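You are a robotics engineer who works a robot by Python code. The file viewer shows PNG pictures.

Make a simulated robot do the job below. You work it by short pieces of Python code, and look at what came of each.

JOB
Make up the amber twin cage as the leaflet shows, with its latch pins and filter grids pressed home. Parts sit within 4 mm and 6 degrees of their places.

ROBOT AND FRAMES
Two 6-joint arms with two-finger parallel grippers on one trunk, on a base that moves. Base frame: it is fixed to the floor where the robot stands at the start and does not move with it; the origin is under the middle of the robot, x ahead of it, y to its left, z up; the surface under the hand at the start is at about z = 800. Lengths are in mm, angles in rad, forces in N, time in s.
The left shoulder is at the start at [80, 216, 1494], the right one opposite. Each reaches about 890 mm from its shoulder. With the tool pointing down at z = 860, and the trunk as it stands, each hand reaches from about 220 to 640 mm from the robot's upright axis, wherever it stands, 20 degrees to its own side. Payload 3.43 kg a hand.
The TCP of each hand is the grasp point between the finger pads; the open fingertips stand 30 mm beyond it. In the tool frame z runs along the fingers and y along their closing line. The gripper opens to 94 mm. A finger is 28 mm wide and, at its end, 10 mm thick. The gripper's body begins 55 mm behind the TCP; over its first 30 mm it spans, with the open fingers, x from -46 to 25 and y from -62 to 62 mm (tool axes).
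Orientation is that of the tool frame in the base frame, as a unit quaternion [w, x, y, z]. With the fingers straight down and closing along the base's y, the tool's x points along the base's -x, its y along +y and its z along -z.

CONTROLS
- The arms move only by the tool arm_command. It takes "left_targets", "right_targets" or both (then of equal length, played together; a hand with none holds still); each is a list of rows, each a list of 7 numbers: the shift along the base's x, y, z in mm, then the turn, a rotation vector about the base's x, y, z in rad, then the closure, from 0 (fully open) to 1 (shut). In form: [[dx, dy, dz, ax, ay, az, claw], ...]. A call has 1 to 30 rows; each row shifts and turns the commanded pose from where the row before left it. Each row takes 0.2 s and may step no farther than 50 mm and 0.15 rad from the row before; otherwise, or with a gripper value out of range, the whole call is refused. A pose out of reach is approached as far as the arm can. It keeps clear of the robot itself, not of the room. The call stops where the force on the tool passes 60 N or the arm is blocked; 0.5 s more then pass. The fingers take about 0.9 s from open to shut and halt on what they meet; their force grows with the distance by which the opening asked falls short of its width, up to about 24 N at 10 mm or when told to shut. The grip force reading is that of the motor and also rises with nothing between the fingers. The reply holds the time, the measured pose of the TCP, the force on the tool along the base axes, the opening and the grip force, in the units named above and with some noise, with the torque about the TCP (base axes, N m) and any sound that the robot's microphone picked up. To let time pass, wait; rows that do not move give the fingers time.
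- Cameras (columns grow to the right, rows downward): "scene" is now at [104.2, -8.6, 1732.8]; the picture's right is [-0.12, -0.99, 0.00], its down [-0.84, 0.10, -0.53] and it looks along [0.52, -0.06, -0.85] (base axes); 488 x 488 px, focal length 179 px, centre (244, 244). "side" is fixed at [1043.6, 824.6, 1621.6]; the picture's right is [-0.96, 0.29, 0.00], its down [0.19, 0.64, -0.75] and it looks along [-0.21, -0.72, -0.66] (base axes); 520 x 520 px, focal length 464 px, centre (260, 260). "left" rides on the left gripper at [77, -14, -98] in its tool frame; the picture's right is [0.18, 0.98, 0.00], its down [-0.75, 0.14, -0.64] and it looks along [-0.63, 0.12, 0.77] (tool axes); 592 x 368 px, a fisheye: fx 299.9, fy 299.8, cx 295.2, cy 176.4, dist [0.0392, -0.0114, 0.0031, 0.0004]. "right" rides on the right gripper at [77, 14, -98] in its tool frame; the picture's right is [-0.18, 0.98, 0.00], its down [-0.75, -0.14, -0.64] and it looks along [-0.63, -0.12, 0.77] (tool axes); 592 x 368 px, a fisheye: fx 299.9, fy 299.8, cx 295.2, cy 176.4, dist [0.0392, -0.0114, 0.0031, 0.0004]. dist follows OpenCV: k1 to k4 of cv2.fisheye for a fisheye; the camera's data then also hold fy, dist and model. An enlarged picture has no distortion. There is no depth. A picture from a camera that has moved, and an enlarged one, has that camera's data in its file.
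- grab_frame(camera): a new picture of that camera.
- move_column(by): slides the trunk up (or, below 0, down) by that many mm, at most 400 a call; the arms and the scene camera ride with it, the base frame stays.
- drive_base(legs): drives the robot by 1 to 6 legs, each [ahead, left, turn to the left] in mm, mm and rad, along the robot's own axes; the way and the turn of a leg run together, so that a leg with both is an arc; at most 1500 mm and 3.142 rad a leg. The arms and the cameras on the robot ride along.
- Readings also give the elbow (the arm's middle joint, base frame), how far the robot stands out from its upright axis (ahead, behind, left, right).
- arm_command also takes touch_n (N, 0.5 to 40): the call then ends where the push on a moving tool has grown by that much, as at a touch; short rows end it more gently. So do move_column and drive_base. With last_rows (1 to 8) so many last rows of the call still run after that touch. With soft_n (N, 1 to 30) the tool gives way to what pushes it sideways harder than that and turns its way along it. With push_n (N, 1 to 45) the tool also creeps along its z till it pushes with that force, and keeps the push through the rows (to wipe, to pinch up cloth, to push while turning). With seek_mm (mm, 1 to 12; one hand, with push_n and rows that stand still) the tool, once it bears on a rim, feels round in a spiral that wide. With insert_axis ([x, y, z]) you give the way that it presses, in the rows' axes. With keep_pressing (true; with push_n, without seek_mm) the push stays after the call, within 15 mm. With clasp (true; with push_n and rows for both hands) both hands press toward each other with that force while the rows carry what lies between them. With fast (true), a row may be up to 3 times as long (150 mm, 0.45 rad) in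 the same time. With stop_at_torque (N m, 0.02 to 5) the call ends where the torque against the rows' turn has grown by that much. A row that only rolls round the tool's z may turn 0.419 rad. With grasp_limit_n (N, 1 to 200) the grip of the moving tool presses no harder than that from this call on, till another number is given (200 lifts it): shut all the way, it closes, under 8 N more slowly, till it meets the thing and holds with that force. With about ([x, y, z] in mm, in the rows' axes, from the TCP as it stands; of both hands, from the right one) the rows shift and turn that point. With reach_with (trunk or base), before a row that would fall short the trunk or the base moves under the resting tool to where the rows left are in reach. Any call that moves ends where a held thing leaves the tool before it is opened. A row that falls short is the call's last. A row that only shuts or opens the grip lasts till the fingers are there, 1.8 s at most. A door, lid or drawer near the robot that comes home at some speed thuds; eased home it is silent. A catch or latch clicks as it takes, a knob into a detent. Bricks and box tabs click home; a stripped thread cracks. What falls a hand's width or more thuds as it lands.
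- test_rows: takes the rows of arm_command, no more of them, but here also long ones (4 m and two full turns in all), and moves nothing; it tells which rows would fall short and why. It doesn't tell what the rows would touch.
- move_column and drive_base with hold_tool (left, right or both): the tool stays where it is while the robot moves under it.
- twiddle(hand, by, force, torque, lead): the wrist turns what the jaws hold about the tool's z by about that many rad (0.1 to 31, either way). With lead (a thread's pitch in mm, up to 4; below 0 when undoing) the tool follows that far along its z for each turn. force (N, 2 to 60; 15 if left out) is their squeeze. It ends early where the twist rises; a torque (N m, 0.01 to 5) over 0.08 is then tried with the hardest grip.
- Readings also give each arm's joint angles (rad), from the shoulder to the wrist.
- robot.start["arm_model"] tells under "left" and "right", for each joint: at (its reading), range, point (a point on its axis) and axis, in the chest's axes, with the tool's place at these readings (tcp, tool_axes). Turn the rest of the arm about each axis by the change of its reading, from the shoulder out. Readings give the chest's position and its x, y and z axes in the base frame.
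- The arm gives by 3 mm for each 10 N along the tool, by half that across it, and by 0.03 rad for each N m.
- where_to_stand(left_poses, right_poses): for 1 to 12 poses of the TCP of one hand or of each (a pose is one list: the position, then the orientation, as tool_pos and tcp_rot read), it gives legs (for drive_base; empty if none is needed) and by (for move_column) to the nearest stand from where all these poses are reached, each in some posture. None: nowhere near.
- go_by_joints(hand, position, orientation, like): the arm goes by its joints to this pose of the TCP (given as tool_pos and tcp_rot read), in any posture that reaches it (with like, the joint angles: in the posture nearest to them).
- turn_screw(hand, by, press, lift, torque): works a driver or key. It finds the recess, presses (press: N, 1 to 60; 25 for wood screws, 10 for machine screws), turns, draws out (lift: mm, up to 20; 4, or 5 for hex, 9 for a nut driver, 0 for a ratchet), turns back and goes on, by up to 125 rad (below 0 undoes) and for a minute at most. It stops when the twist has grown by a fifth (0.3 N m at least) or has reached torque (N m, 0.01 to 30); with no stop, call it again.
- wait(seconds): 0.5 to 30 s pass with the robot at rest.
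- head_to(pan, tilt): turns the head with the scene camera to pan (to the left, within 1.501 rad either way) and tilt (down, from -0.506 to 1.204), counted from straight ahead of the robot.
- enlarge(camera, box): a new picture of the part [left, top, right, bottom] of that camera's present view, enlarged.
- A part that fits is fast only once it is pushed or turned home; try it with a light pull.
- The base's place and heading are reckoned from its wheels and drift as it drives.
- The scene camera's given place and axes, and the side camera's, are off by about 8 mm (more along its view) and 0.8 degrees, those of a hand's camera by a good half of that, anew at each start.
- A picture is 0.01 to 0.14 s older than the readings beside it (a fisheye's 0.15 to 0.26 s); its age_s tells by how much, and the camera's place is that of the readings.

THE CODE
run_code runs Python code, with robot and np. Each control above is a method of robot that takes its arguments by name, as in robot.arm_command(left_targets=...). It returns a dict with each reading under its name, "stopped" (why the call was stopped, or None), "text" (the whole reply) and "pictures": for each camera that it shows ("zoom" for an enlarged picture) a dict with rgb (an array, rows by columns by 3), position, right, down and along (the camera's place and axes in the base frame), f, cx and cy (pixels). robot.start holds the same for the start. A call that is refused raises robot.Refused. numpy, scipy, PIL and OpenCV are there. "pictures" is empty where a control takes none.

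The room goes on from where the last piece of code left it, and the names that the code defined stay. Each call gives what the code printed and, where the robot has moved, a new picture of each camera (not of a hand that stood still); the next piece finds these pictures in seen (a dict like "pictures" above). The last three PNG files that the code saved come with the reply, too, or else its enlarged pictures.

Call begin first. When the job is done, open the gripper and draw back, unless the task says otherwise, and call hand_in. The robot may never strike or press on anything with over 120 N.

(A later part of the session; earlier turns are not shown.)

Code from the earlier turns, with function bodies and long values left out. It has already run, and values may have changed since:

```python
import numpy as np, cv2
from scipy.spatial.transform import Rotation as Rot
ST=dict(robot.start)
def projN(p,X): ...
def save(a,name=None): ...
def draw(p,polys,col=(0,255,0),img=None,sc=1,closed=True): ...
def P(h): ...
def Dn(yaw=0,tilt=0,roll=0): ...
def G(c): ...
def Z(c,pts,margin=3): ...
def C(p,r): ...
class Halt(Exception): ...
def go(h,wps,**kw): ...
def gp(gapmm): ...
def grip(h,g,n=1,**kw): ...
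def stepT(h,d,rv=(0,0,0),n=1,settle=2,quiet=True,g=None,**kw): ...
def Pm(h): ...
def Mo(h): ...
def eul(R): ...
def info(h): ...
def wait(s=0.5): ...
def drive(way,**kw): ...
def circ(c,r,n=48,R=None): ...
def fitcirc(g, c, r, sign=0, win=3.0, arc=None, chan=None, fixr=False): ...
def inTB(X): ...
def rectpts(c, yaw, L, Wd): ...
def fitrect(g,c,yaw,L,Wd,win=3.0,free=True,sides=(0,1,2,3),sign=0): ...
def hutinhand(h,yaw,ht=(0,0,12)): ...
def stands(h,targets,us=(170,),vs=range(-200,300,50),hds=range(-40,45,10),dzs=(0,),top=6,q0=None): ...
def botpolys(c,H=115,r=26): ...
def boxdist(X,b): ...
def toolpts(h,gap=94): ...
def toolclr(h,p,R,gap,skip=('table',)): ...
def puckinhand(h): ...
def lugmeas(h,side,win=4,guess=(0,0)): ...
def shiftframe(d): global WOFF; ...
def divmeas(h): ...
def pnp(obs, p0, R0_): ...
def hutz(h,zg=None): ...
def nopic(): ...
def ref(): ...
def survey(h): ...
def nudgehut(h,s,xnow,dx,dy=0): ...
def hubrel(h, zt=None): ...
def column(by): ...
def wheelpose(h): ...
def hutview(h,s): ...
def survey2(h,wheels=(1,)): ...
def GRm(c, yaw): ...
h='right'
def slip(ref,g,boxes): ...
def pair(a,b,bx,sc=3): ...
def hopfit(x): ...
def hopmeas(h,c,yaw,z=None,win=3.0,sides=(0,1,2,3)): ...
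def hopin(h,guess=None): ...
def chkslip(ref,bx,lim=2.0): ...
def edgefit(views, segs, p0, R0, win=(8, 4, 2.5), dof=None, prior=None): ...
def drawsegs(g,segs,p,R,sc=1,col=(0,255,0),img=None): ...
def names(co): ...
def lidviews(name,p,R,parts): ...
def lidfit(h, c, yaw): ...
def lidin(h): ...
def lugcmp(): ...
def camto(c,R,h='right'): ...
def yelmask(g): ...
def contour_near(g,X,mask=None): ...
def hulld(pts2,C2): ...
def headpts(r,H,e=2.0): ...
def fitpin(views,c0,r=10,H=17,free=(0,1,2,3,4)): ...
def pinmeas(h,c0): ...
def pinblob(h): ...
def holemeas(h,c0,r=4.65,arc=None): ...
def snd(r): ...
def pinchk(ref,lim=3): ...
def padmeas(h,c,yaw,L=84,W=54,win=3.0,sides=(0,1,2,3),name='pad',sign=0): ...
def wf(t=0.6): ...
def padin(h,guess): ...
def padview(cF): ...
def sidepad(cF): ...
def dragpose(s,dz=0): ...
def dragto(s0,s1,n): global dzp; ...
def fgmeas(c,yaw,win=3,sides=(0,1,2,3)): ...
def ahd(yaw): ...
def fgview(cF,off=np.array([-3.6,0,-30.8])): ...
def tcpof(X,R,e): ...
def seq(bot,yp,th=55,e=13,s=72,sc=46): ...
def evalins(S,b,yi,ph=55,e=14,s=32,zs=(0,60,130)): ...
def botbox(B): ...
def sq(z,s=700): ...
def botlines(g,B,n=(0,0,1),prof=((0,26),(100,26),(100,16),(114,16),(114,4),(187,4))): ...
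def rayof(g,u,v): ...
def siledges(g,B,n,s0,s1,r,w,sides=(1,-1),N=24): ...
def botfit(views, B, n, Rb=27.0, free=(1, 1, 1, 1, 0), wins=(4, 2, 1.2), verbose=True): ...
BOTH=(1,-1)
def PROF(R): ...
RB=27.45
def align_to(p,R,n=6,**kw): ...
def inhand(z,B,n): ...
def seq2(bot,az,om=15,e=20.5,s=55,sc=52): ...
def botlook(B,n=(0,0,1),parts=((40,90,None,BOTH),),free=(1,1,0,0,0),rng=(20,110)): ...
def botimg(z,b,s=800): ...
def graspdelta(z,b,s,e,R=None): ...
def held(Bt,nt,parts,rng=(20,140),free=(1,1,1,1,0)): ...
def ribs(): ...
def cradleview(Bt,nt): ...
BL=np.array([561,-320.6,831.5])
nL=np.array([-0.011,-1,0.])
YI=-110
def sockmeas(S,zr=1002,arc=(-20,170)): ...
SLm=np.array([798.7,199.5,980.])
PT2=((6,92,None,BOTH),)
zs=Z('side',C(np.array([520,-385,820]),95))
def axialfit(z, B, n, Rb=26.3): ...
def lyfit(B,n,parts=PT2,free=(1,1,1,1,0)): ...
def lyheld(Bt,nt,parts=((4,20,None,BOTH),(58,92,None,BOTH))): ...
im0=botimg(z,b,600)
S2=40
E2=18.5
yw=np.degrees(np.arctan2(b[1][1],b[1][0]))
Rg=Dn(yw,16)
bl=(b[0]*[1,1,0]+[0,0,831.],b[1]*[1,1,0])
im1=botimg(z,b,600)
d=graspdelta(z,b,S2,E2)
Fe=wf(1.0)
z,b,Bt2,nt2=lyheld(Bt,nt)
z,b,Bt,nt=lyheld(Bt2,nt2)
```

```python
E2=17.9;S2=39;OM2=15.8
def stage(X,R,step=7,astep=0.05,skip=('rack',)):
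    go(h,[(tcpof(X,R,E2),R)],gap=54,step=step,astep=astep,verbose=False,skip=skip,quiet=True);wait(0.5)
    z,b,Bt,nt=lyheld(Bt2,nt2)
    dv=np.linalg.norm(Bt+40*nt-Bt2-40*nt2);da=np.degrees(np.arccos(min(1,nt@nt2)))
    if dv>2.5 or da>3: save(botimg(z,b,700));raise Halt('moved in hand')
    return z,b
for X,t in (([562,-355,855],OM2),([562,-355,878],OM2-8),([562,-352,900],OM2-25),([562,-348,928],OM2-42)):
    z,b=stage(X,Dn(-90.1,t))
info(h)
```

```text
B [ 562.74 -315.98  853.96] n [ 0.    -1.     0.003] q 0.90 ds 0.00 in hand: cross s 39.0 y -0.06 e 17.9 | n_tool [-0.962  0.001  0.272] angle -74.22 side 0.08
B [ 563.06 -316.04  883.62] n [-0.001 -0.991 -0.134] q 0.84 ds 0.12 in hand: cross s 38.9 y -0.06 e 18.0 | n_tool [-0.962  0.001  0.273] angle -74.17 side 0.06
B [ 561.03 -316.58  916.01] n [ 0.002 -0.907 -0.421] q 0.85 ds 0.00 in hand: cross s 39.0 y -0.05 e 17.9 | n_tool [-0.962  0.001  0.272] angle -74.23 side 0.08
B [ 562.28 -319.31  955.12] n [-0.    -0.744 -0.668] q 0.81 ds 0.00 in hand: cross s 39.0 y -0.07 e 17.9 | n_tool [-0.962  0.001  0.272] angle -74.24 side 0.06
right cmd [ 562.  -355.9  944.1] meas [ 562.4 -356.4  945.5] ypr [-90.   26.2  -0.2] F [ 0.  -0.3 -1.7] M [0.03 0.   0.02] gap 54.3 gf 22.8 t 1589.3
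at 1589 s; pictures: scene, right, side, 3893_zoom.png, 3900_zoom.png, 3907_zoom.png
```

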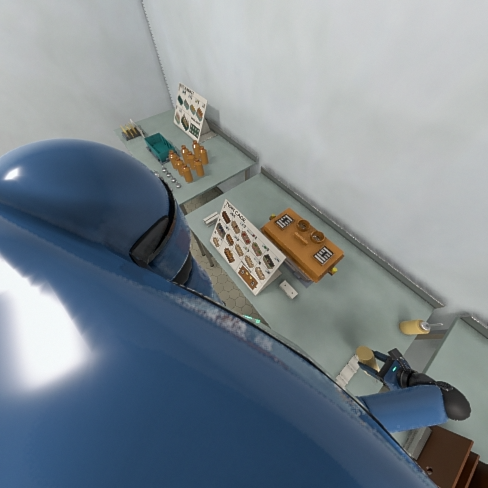

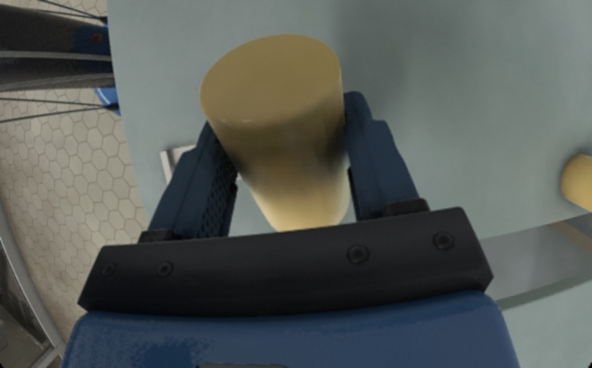

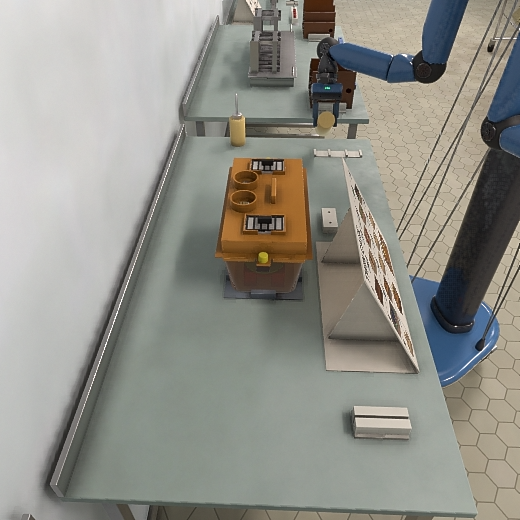

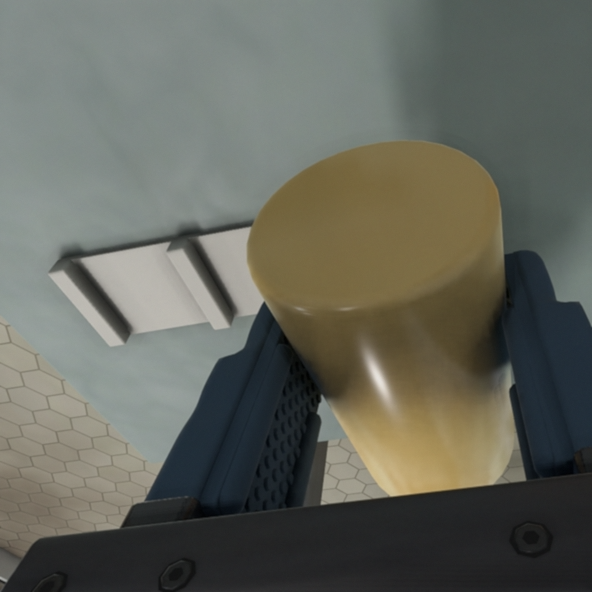

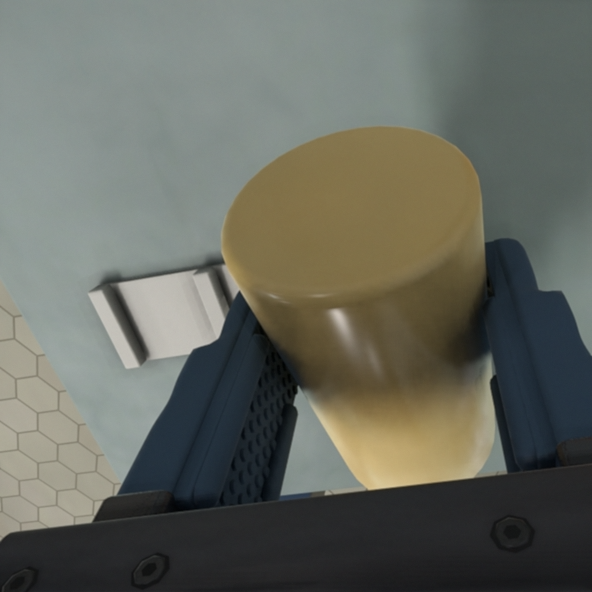

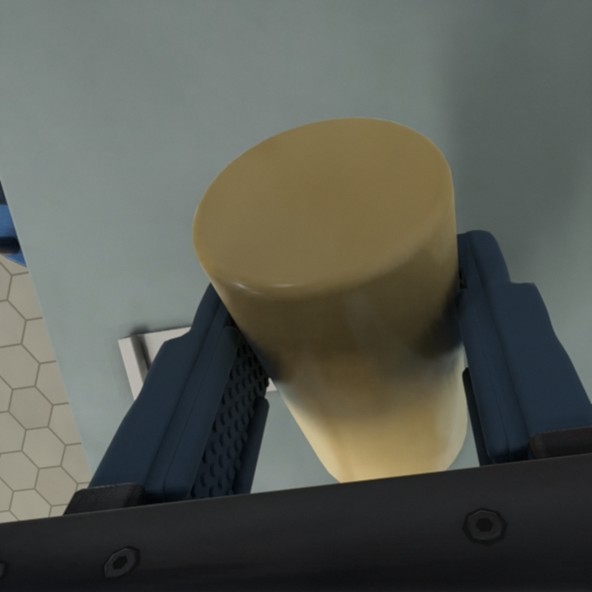

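```python
Ri=Dn(YI,OM2-90)
for X,R in (([630,-290,964],Dn(-98,OM2-62)),([720,-210,982],Ri),([735,-190,1040],Ri),([745,-170,1110],Ri),([750,-150,1185],Ri)):
    z,b=stage(X,R,step=9)
info(h)
zs=Z('side',np.vstack([C(b[0]+b[1]*s_,30) for s_ in (0,185)]));zc=Z('scene',np.vstack([C(b[0]+b[1]*s_,30) for s_ in (0,185)]))
save(np.hstack([botimg(zs,b,800),botimg(zc,b,800)]))
```

```text
B [ 633.92 -272.78  996.99] n [-0.069 -0.467 -0.881] q 0.86 ds 0.00 in hand: cross s 39.0 y -0.07 e 18.0 | n_tool [-0.963  0.002  0.271] angle -74.28 side 0.10
B [ 720.08 -211.61 1019.41] n [-0.002  0.001 -1.   ] q 0.84 ds 0.00 in hand: cross s 39.0 y -0.06 e 17.9 | n_tool [-0.962  0.001  0.272] angle -74.23 side 0.06
B [ 735.07 -190.12 1077.23] n [-0.004  0.001 -1.   ] q 0.85 ds 1.50 in hand: cross s 37.5 y -0.13 e 18.1 | n_tool [-0.962 -0.001  0.274] angle -74.11 side -0.05
B [ 745.21 -171.45 1147.66] n [-0.003  0.002 -1.   ] q 0.85 ds 1.62 in hand: cross s 37.4 y -0.14 e 18.1 | n_tool [-0.962 -0.001  0.274] angle -74.11 side -0.08
B [ 749.61 -151.22 1220.85] n [-0.002  0.001 -1.   ] q 0.90 ds 1.50 in hand: cross s 37.5 y -0.11 e 18.1 | n_tool [-0.962 -0.001  0.274] angle -74.12 side -0.07
right cmd [ 744.  -166.5 1189.5] meas [ 743.7 -167.4 1188.3] ypr [-110.4   74.1   -0.2] F [-0.2  0.8 -2.9] M [-0.04  0.02 -0.02] gap 54.2 gf 22.8 t 1604.5
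at 1605 s; pictures: scene, right, side, v239.png
```

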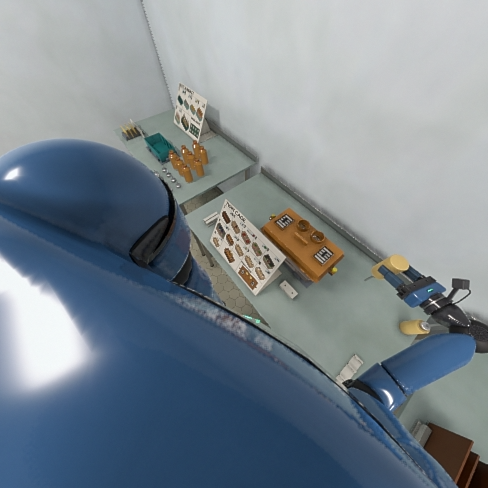

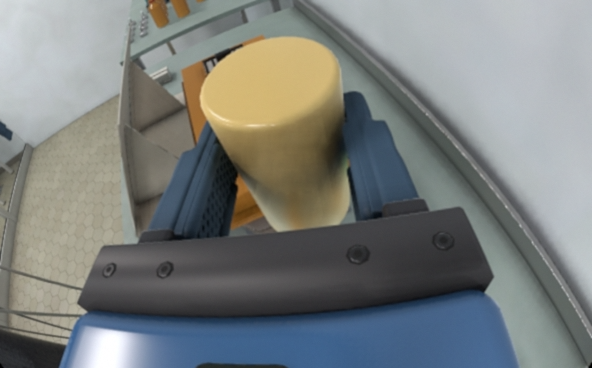

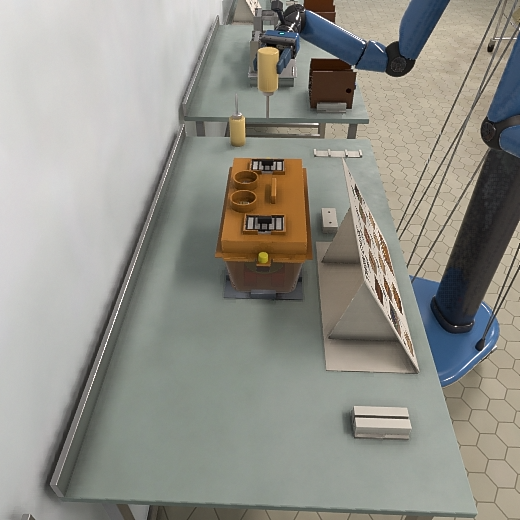

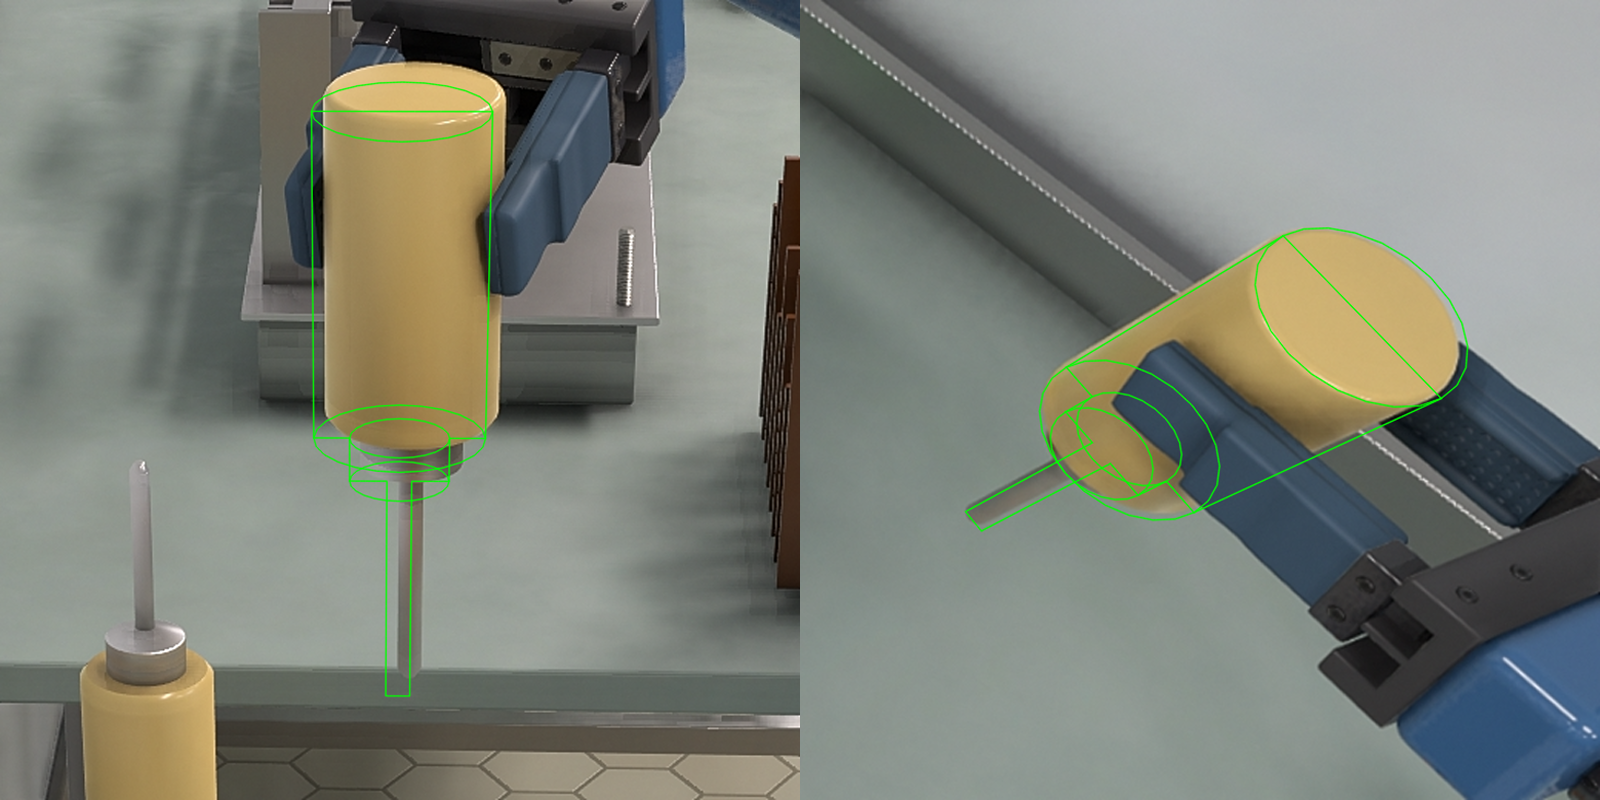

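```python
z,b,Bt2,nt2=lyheld(Bt2,nt2);E2=18.1;S2=37.5
def botpose(Bbot,yaw=YI):
    # tool pose that holds the bottle upright, base centre at Bbot
    R=Dn(yaw,OM2-90);n=R@nt2;ax=np.cross(n,[0,0,-1.]);R=Rot.from_rotvec(ax).as_matrix()@R
    return np.array(Bbot,float)-R@Bt2,R
go(h,[botpose([790,20,1221]),botpose([SLm[0],SLm[1],1215])],gap=54,step=12,astep=0.05)
wait(0.5)
z,b,Bt,nt=lyheld(Bt2,nt2)
def insview(b,S,s0=90,s1=190):
    pts=np.vstack([C(b[0]+b[1]*s0,30),C(b[0]+b[1]*min(s1,b[0][2]-985),20),C(S+[0,0,12],36)])
    zs=Z('side',pts);zc=Z('scene',pts)
    return zs,zc
zs,zc=insview(b,SLm,s0=130)
def ov(z,b,S,off=np.zeros(3),s=800): return sq({'rgb':draw(z,botlines(z,b[0]+off,b[1],prof=PROF(RB))[:1]+[circ(S+[0,0,21]+off,31.4),circ(S+[0,0,21]+off,28.4)],sc=1.6)},s)
save(np.hstack([ov(zs,b,SLm),ov(zc,b,SLm)]))
```

```text
B [ 749.61 -151.21 1220.85] n [-0.002  0.001 -1.   ] q 0.90 ds 1.50 in hand: cross s 37.5 y -0.11 e 18.1 | n_tool [-0.962 -0.001  0.274] angle -74.12 side -0.06
[ 784.    4. 1188.] err 0.0 mar 0.55 [-0.04  0.3   0.    1.62  1.08 -1.18  2.11] clr (158, 'fgR', 'finger')
[ 793.  183. 1182.] err 0.0 mar 0.83 [-0.37  0.52  0.    1.27  0.95 -0.83  2.17] clr (147, 'fgR', 'body')
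right cmd [ 792.9  183.1 1182.4] meas [ 793.1  183.1 1181.2] ypr [-110.5   74.1   -0.3] F [-0.4 -0.3 -3.3] M [-0.05 -0.03  0.01] gap 54.2 gf 22.6 t 1611.6
B [ 799.13  199.67 1213.9 ] n [-0.003 -0.    -1.   ] q 0.84 ds 0.00 in hand: cross s 37.5 y -0.09 e 18.0 | n_tool [-0.962 -0.001  0.272] angle -74.24 side -0.07
at 1612 s; pictures: scene, right, side, v240.png
```

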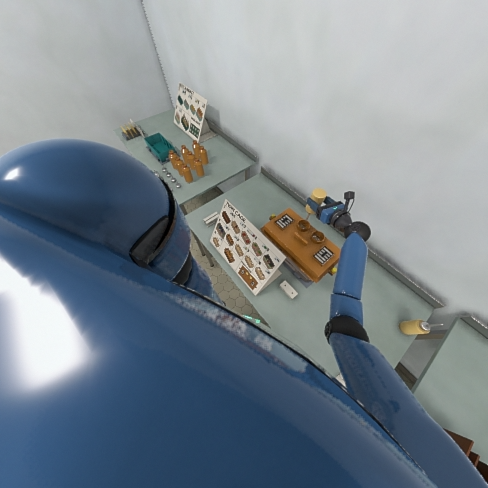

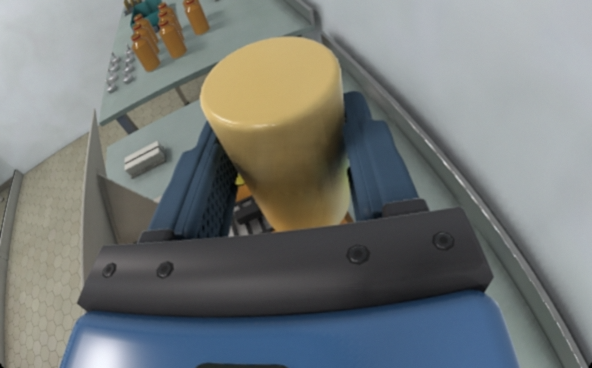

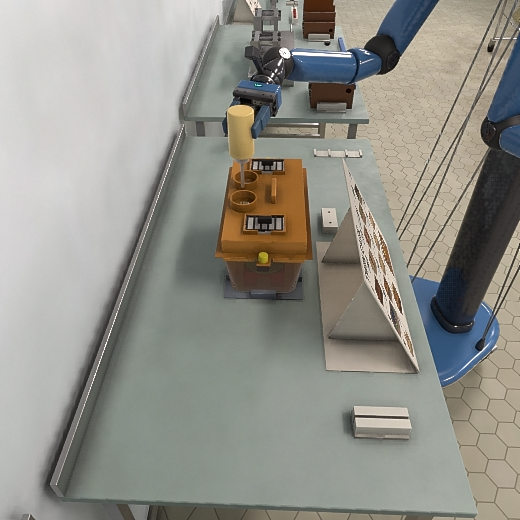

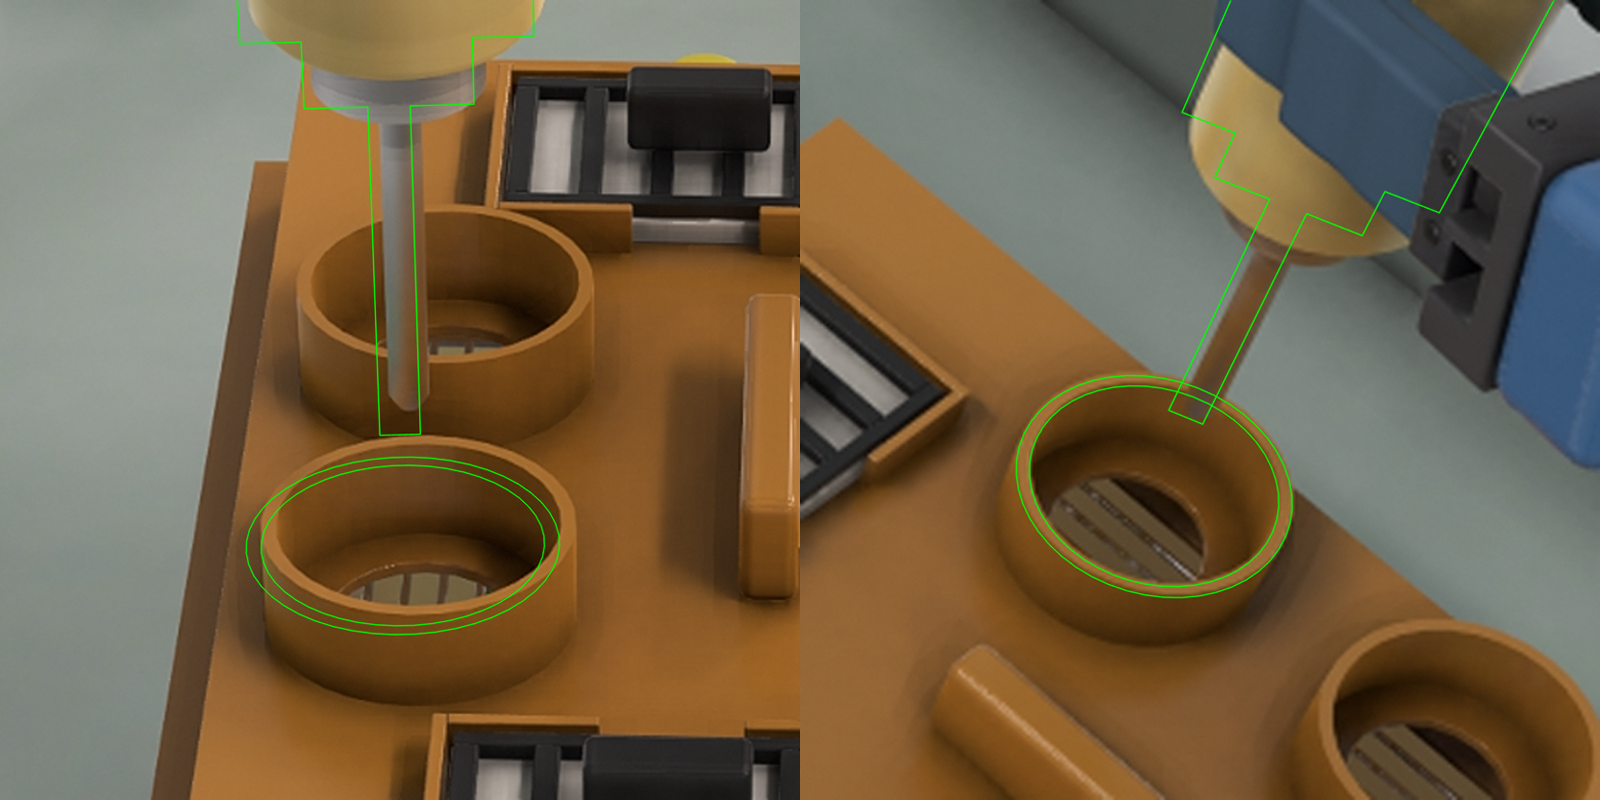

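```python
def shifted(z,off):
    z2=dict(z);z2['position']=z['position']-off;return z2
def rimoff(z,S,guess,arc=None,win=2.5):
    c=S+[0,0,21]+guess
    o=fitcirc(z,c,31.4,win=win,arc=arc,fixr=True);o=fitcirc(z,o[0],31.4,win=1.0,arc=arc,fixr=True)
    i=fitcirc(z,o[0],28.4,win=1.0,arc=arc,fixr=True)
    return (o[0]+i[0])/2-(S+[0,0,21]),o[2],i[2]
os_,q1,q2=rimoff(zs,SLm,np.array([-3,-6,0.]));print('side off',os_.round(2),q1,q2)
oc_,q1,q2=rimoff(zc,SLm,np.zeros(3));print('scene off',oc_.round(2),q1,q2)
def axisat(B,n,zz): return B+n*(zz-B[2])/n[2]
bb=botfit([(shifted(zs,os_),[(120,180,4.,BOTH)]),(shifted(zc,oc_),[(150,182,4.,BOTH)])],b[0],b[1],RB,free=(1,1,0,0,0),wins=(3,1.5,1.0))
print('tri rel',(axisat(bb[0],bb[1],1001)-SLm)[:2].round(2),'hand rel',(axisat(b[0],b[1],1001)-SLm)[:2].round(2))
save(np.hstack([ov(shifted(zs,os_),bb,SLm),ov(shifted(zc,oc_),bb,SLm)]))
```

```text
side off [-2.75 -7.38  0.  ] 0.7816091954022989 0.9888888888888889
scene off [0.92 0.45 0.  ] 1.0 1.0
bottle B [ 800.51  198.3  1213.9 ] n [-0.003 -0.    -1.   ] R 27.45 q 0.99
tri rel [ 1.19 -1.27] hand rel [-0.2  0.1]
at 1612 s; pictures: v241.png
```

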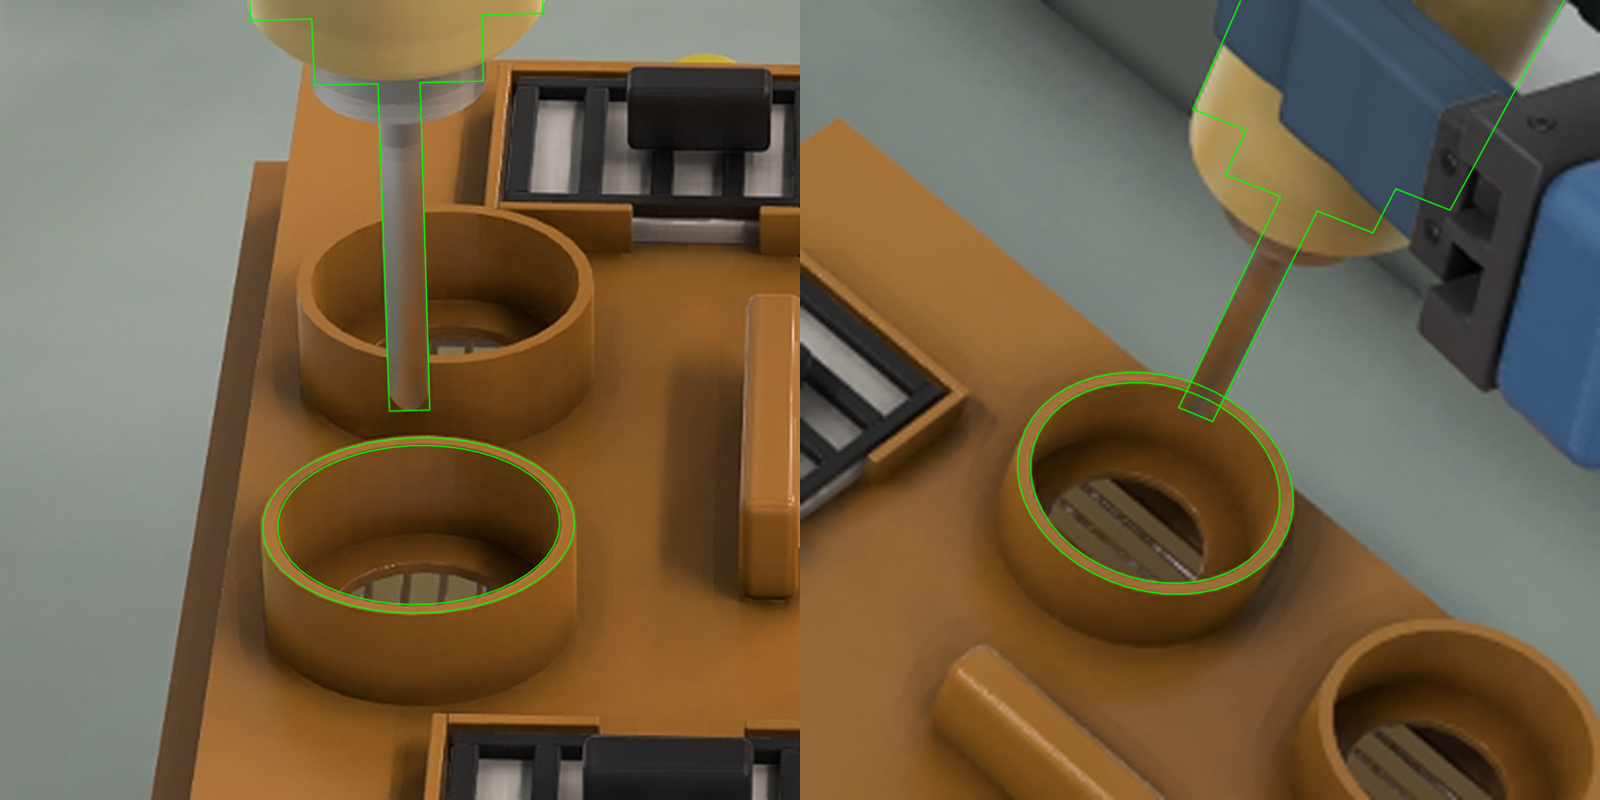

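```python
def relfit(S,parts_s,parts_c,arc_c=None,s0=80,show=True):
    global os_,oc_
    z,b,Bt,nt=lyheld(Bt2,nt2)
    zs,zc=insview(b,S,s0=s0)
    oc_,q1,q2=rimoff(zc,S,oc_,arc=arc_c,win=1.8);print('scene off',oc_.round(2),'%.2f %.2f'%(q1,q2))
    bb=botfit([(shifted(zs,os_),parts_s),(shifted(zc,oc_),parts_c)],b[0],b[1],RB,free=(1,1,0,0,0),wins=(2.5,1.5,1.0),verbose=False)
    rel=(axisat(bb[0],bb[1],1001)-S)[:2]
    print('tri rel',rel.round(2),'q %.2f'%bb[3],'hand rel',(axisat(b[0],b[1],1001)-S)[:2].round(2),'shoulder z %.1f'%(b[0][2]-100))
    if show: save(np.hstack([ov(shifted(zs,os_),bb,S),ov(shifted(zc,oc_),bb,S)]))
    return rel,b,bb
Fh=wf(1.0)
r=stepT(h,[-1,1,-55],n=14,touch_n=4,quiet=False);wait(0.5)
rel,b,bb=relfit(SLm,[(60,94,None,BOTH),(122,150,4.,BOTH)],[(138,160,4.,BOTH)],arc_c=(100,300))
```

```text
right cmd [ 792.5  184.1 1127.6] meas [ 794.5  184.  1128.1] ypr [-110.5   74.1   -0.5] F [-0.2  0.  -2.5] M [-0.01 -0.   -0.03] gap 54.2 gf 22.7 t 1616.5
B [ 800.57  199.76 1160.78] n [-0.005  0.001 -1.   ] q 0.81 ds 0.00 in hand: cross s 37.5 y -0.12 e 18.0 | n_tool [-0.962 -0.002  0.272] angle -74.20 side -0.09
scene off [0.98 0.49 0.  ] 1.00 1.00
tri rel [1.33 1.2 ] q 0.92 hand rel [1.14 0.36] shoulder z 1060.8
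at 1617 s; pictures: scene, right, side, v242.png
```

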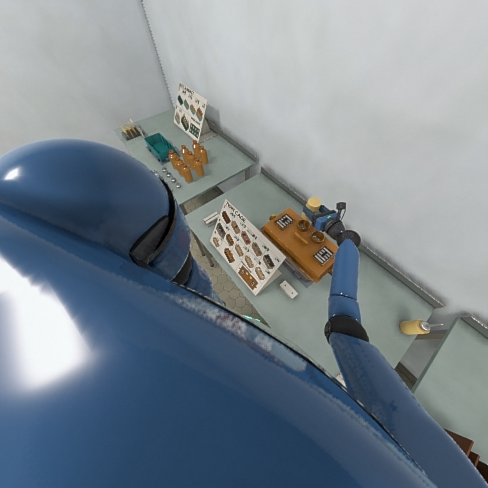

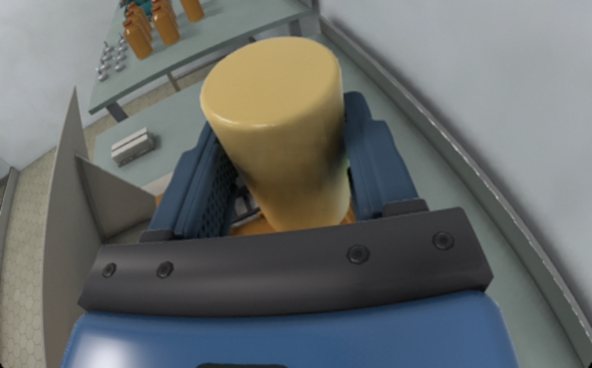

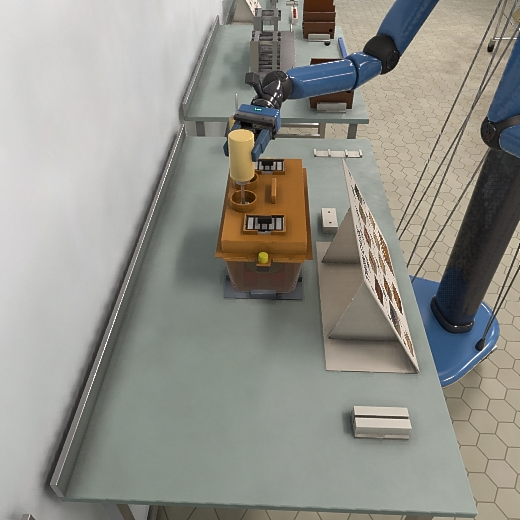

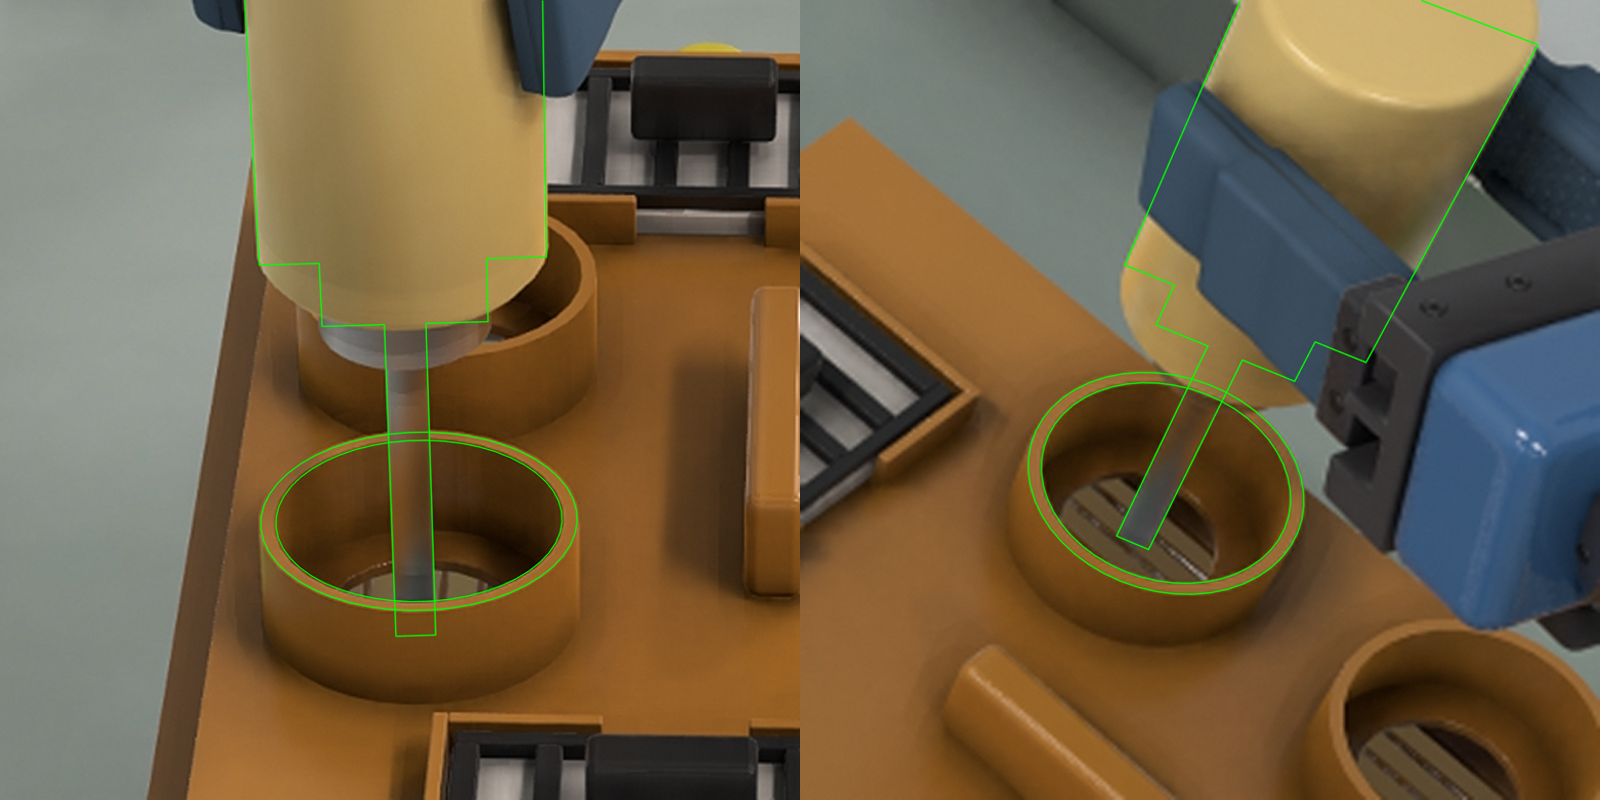

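```python
stepT(h,[-1.2,-0.8,-10],rv=[0,-0.25,0],n=3)
r=stepT(h,[0,0,-43],n=22,touch_n=3.5,quiet=False);print(wf(0.6)-Fh)
rel,b,bb=relfit(SLm,[(55,93,None,BOTH)],[(4,20,None,BOTH),(78,93,None,(1,-1))],arc_c=(130,260),s0=0)
```

```text
right cmd [ 791.8  183.2 1074.4] meas [ 793.2  184.5 1072.3] ypr [-110.5   74.2   -0.3] F [-0.1 -0.  -2.9] M [-0.05  0.02 -0.02] gap 54.2 gf 21.7 t 1623.1
[0.459 1.428 0.   ]
B [ 799.13  201.07 1104.97] n [-0.002  0.003 -1.   ] q 0.88 ds 0.12 in hand: cross s 37.4 y -0.12 e 18.1 | n_tool [-0.962 -0.001  0.274] angle -74.12 side -0.08
scene off [1.04 0.28 0.  ] 0.98 1.00
tri rel [0.75 0.84] q 0.74 hand rel [0.18 1.86] shoulder z 1005.0
at 1624 s; pictures: scene, right, side, v243.png
```

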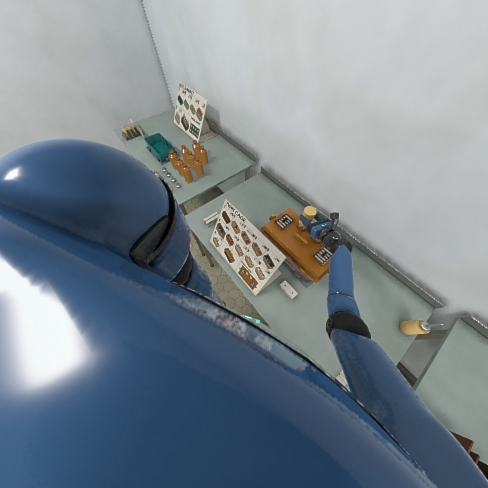

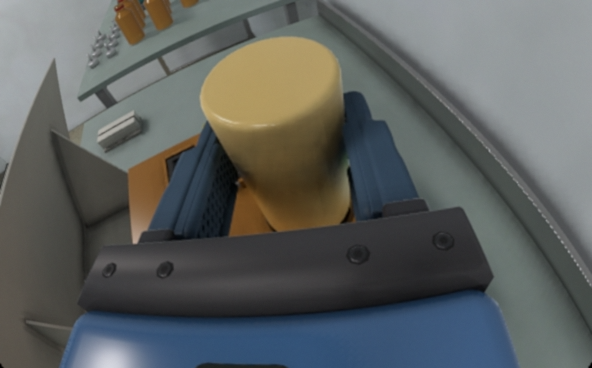

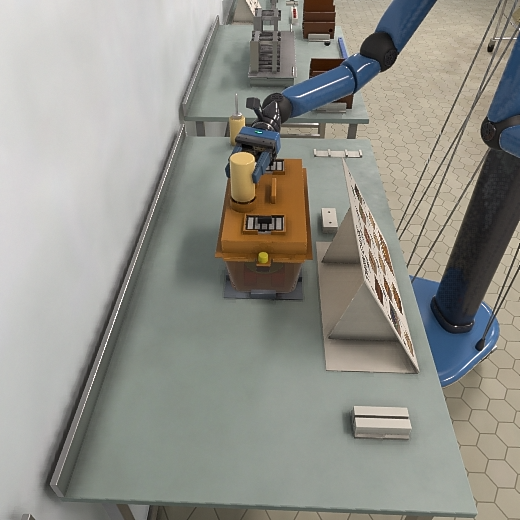

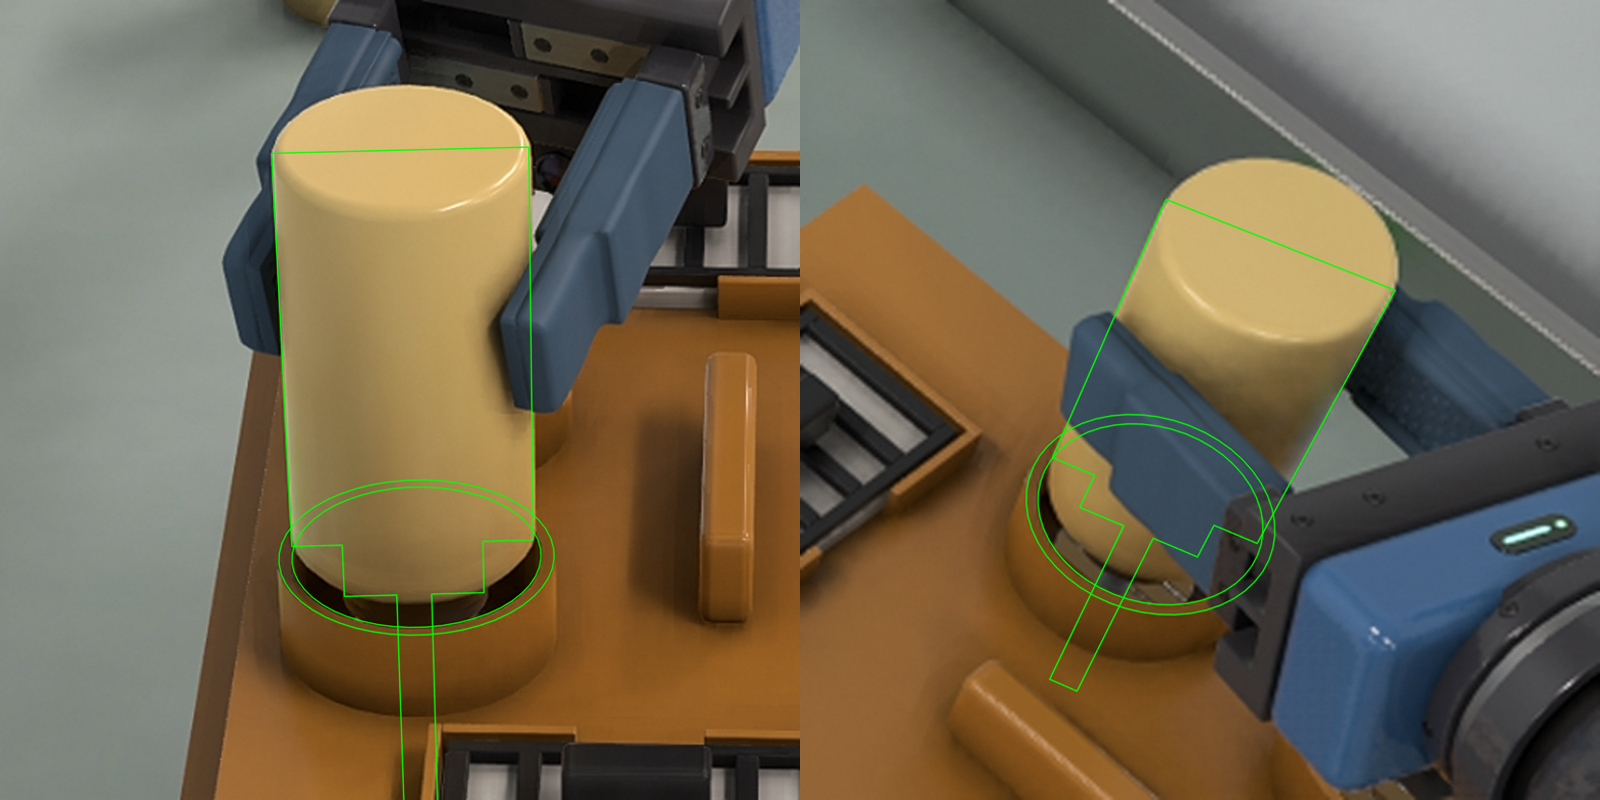

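```python
Fh=wf(1.5)
stepT(h,[-0.6,-1.1,-2],n=2)
def lower(nmax,step=1.5,zend=None):
    for i in range(nmax):
        r=stepT(h,[0,0,-step],n=1);dF=wf(0.6)-Fh
        print(dF.round(1),Pm(h).round(1),P(h).round(1),Mo(h).round(2))
        if r['stopped'] or dF[2]>3.5 or np.hypot(*dF[:2])>3.5: return dF
    return dF
dF=lower(8)
rel,b,bb=relfit(SLm,[(55,85,None,BOTH)],[(4,20,None,BOTH),(74,85,None,(1,-1))],arc_c=(130,260),s0=0)
```

```text
[-0.5  0.3 -0.5] [ 791.7  181.9 1068.4] [ 791.2  182.1 1070.9] [-0.09  0.02  0.  ]
[-0.2 -0.1 -0.4] [ 793.1  181.5 1067. ] [ 791.2  182.1 1069.4] [-0.03  0.05 -0.03]
[-0.6  0.6 -0.4] [ 791.   181.8 1066.2] [ 791.2  182.1 1067.9] [-0.07  0.01 -0.01]
[-0.4  0.3 -0.2] [ 792.   182.6 1064.5] [ 791.2  182.1 1066.4] [0.   0.   0.04]
[-0.3  2.5  1.1] [ 791.7  181.2 1063.7] [ 791.2  182.1 1064.9] [ 0.01  0.   -0.01]
[1.2 2.6 0.6] [ 791.3  181.6 1062.8] [ 791.2  182.1 1063.4] [ 0.06 -0.06 -0.04]
[-0.4  0.7 -0.7] [ 791.7  180.6 1061.9] [ 791.2  182.1 1061.9] [-0.04 -0.01  0.01]
[0.  1.2 0.4] [ 792.1  181.4 1060.2] [ 791.2  182.1 1060.4] [ 0.   -0.03  0.01]
B [ 798.03  197.83 1092.51] n [ 0.003  0.    -1.   ] q 0.90 ds 0.00 in hand: cross s 37.5 y -0.11 e 18.1 | n_tool [-0.962 -0.001  0.273] angle -74.16 side -0.06
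scene off [ 1.27 -1.08  0.  ] 1.00 0.95
tri rel [-0.78 -0.15] q 0.75 hand rel [-0.41 -1.66] shoulder z 992.5
at 1637 s; pictures: scene, right, side, v244.png
```

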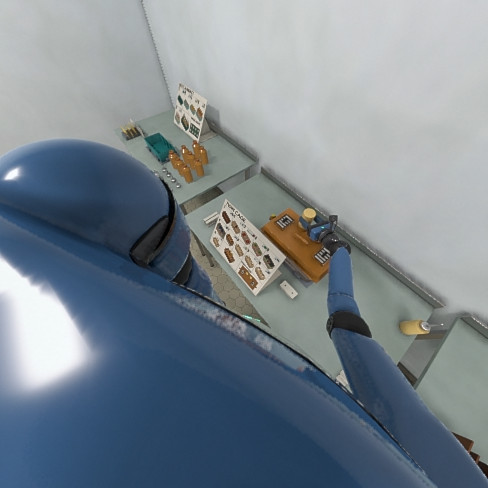

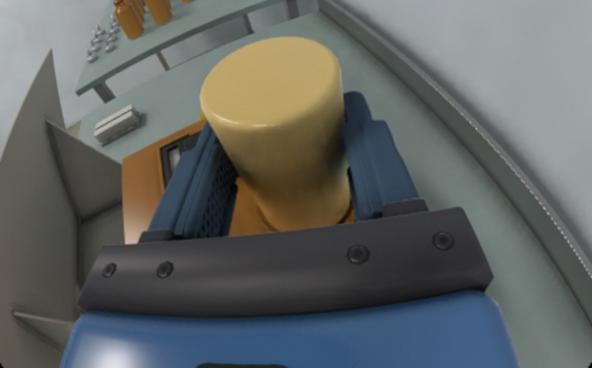

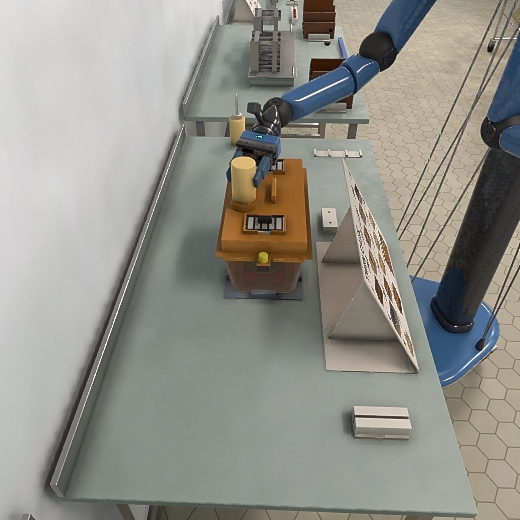

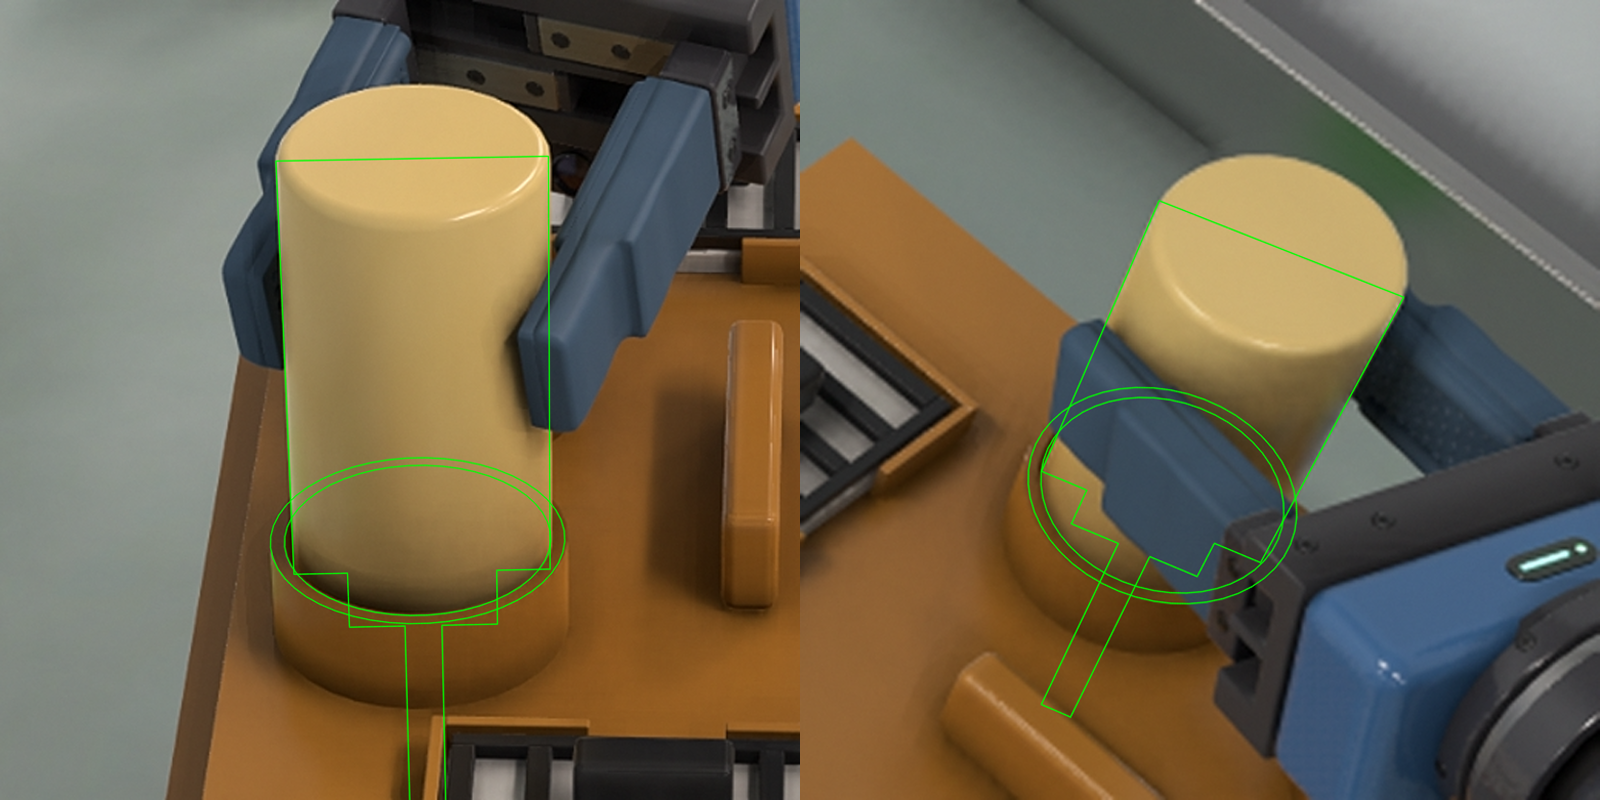

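```python
stepT(h,[0.4,0.4,-1],n=1)
dF=lower(12,step=1.3)
rel,b,bb=relfit(SLm,[(50,72,None,BOTH)],[(4,20,None,BOTH)],arc_c=(140,230),s0=0)
```

```text
[0.1 1.4 0.8] [ 792.9  180.7 1058.4] [ 791.6  182.5 1058.1] [ 0.05  0.01 -0.02]
[-1.4  0.9 -1.4] [ 791.8  181.6 1056.3] [ 791.6  182.5 1056.8] [-0.01  0.03  0.02]
[-0.3  0.2  0.6] [ 793.8  181.1 1054.8] [ 791.6  182.5 1055.5] [-0.06  0.04  0.  ]
[-1.1  1.2 -0.4] [ 794.2  181.  1053.7] [ 791.6  182.5 1054.2] [-0.05  0.11  0.  ]
[-1.1  0.2  0.2] [ 793.2  181.8 1052.4] [ 791.6  182.5 1052.9] [-0.02  0.06  0.02]
[-1.   0.1 -1.1] [ 793.5  180.4 1050.8] [ 791.6  182.5 1051.6] [-0.04  0.07 -0.02]
[0.  0.  0.3] [ 792.   181.7 1049.6] [ 791.6  182.5 1050.3] [-0.05  0.   -0.02]
[0.1 1.3 0.1] [ 792.7  181.2 1048.1] [ 791.6  182.5 1049. ] [-0.04  0.04 -0.01]
[-0.7 -0.5 -0.1] [ 792.8  181.9 1047.2] [ 791.6  182.5 1047.7] [-0.05  0.    0.  ]
[0.  0.5 3. ] [ 793.5  182.8 1045.8] [ 791.6  182.5 1046.4] [ 0.01  0.03 -0.05]
[0.1 1.2 7.8] [ 792.5  181.5 1045.5] [ 791.6  182.5 1045.1] [ 0.06  0.08 -0.04]
B [ 797.89  197.41 1077.73] n [ 0.003  0.009 -1.   ] q 0.89 ds 0.12 in hand: cross s 37.4 y -0.17 e 18.2 | n_tool [-0.96  -0.004  0.279] angle -73.78 side -0.20
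scene off [ 0.93 -1.62  0.  ] 1.00 1.00
tri rel [-0.17  1.46] q 0.82 hand rel [-0.56 -1.43] shoulder z 977.7
at 1653 s; pictures: scene, right, side, v245.png
```

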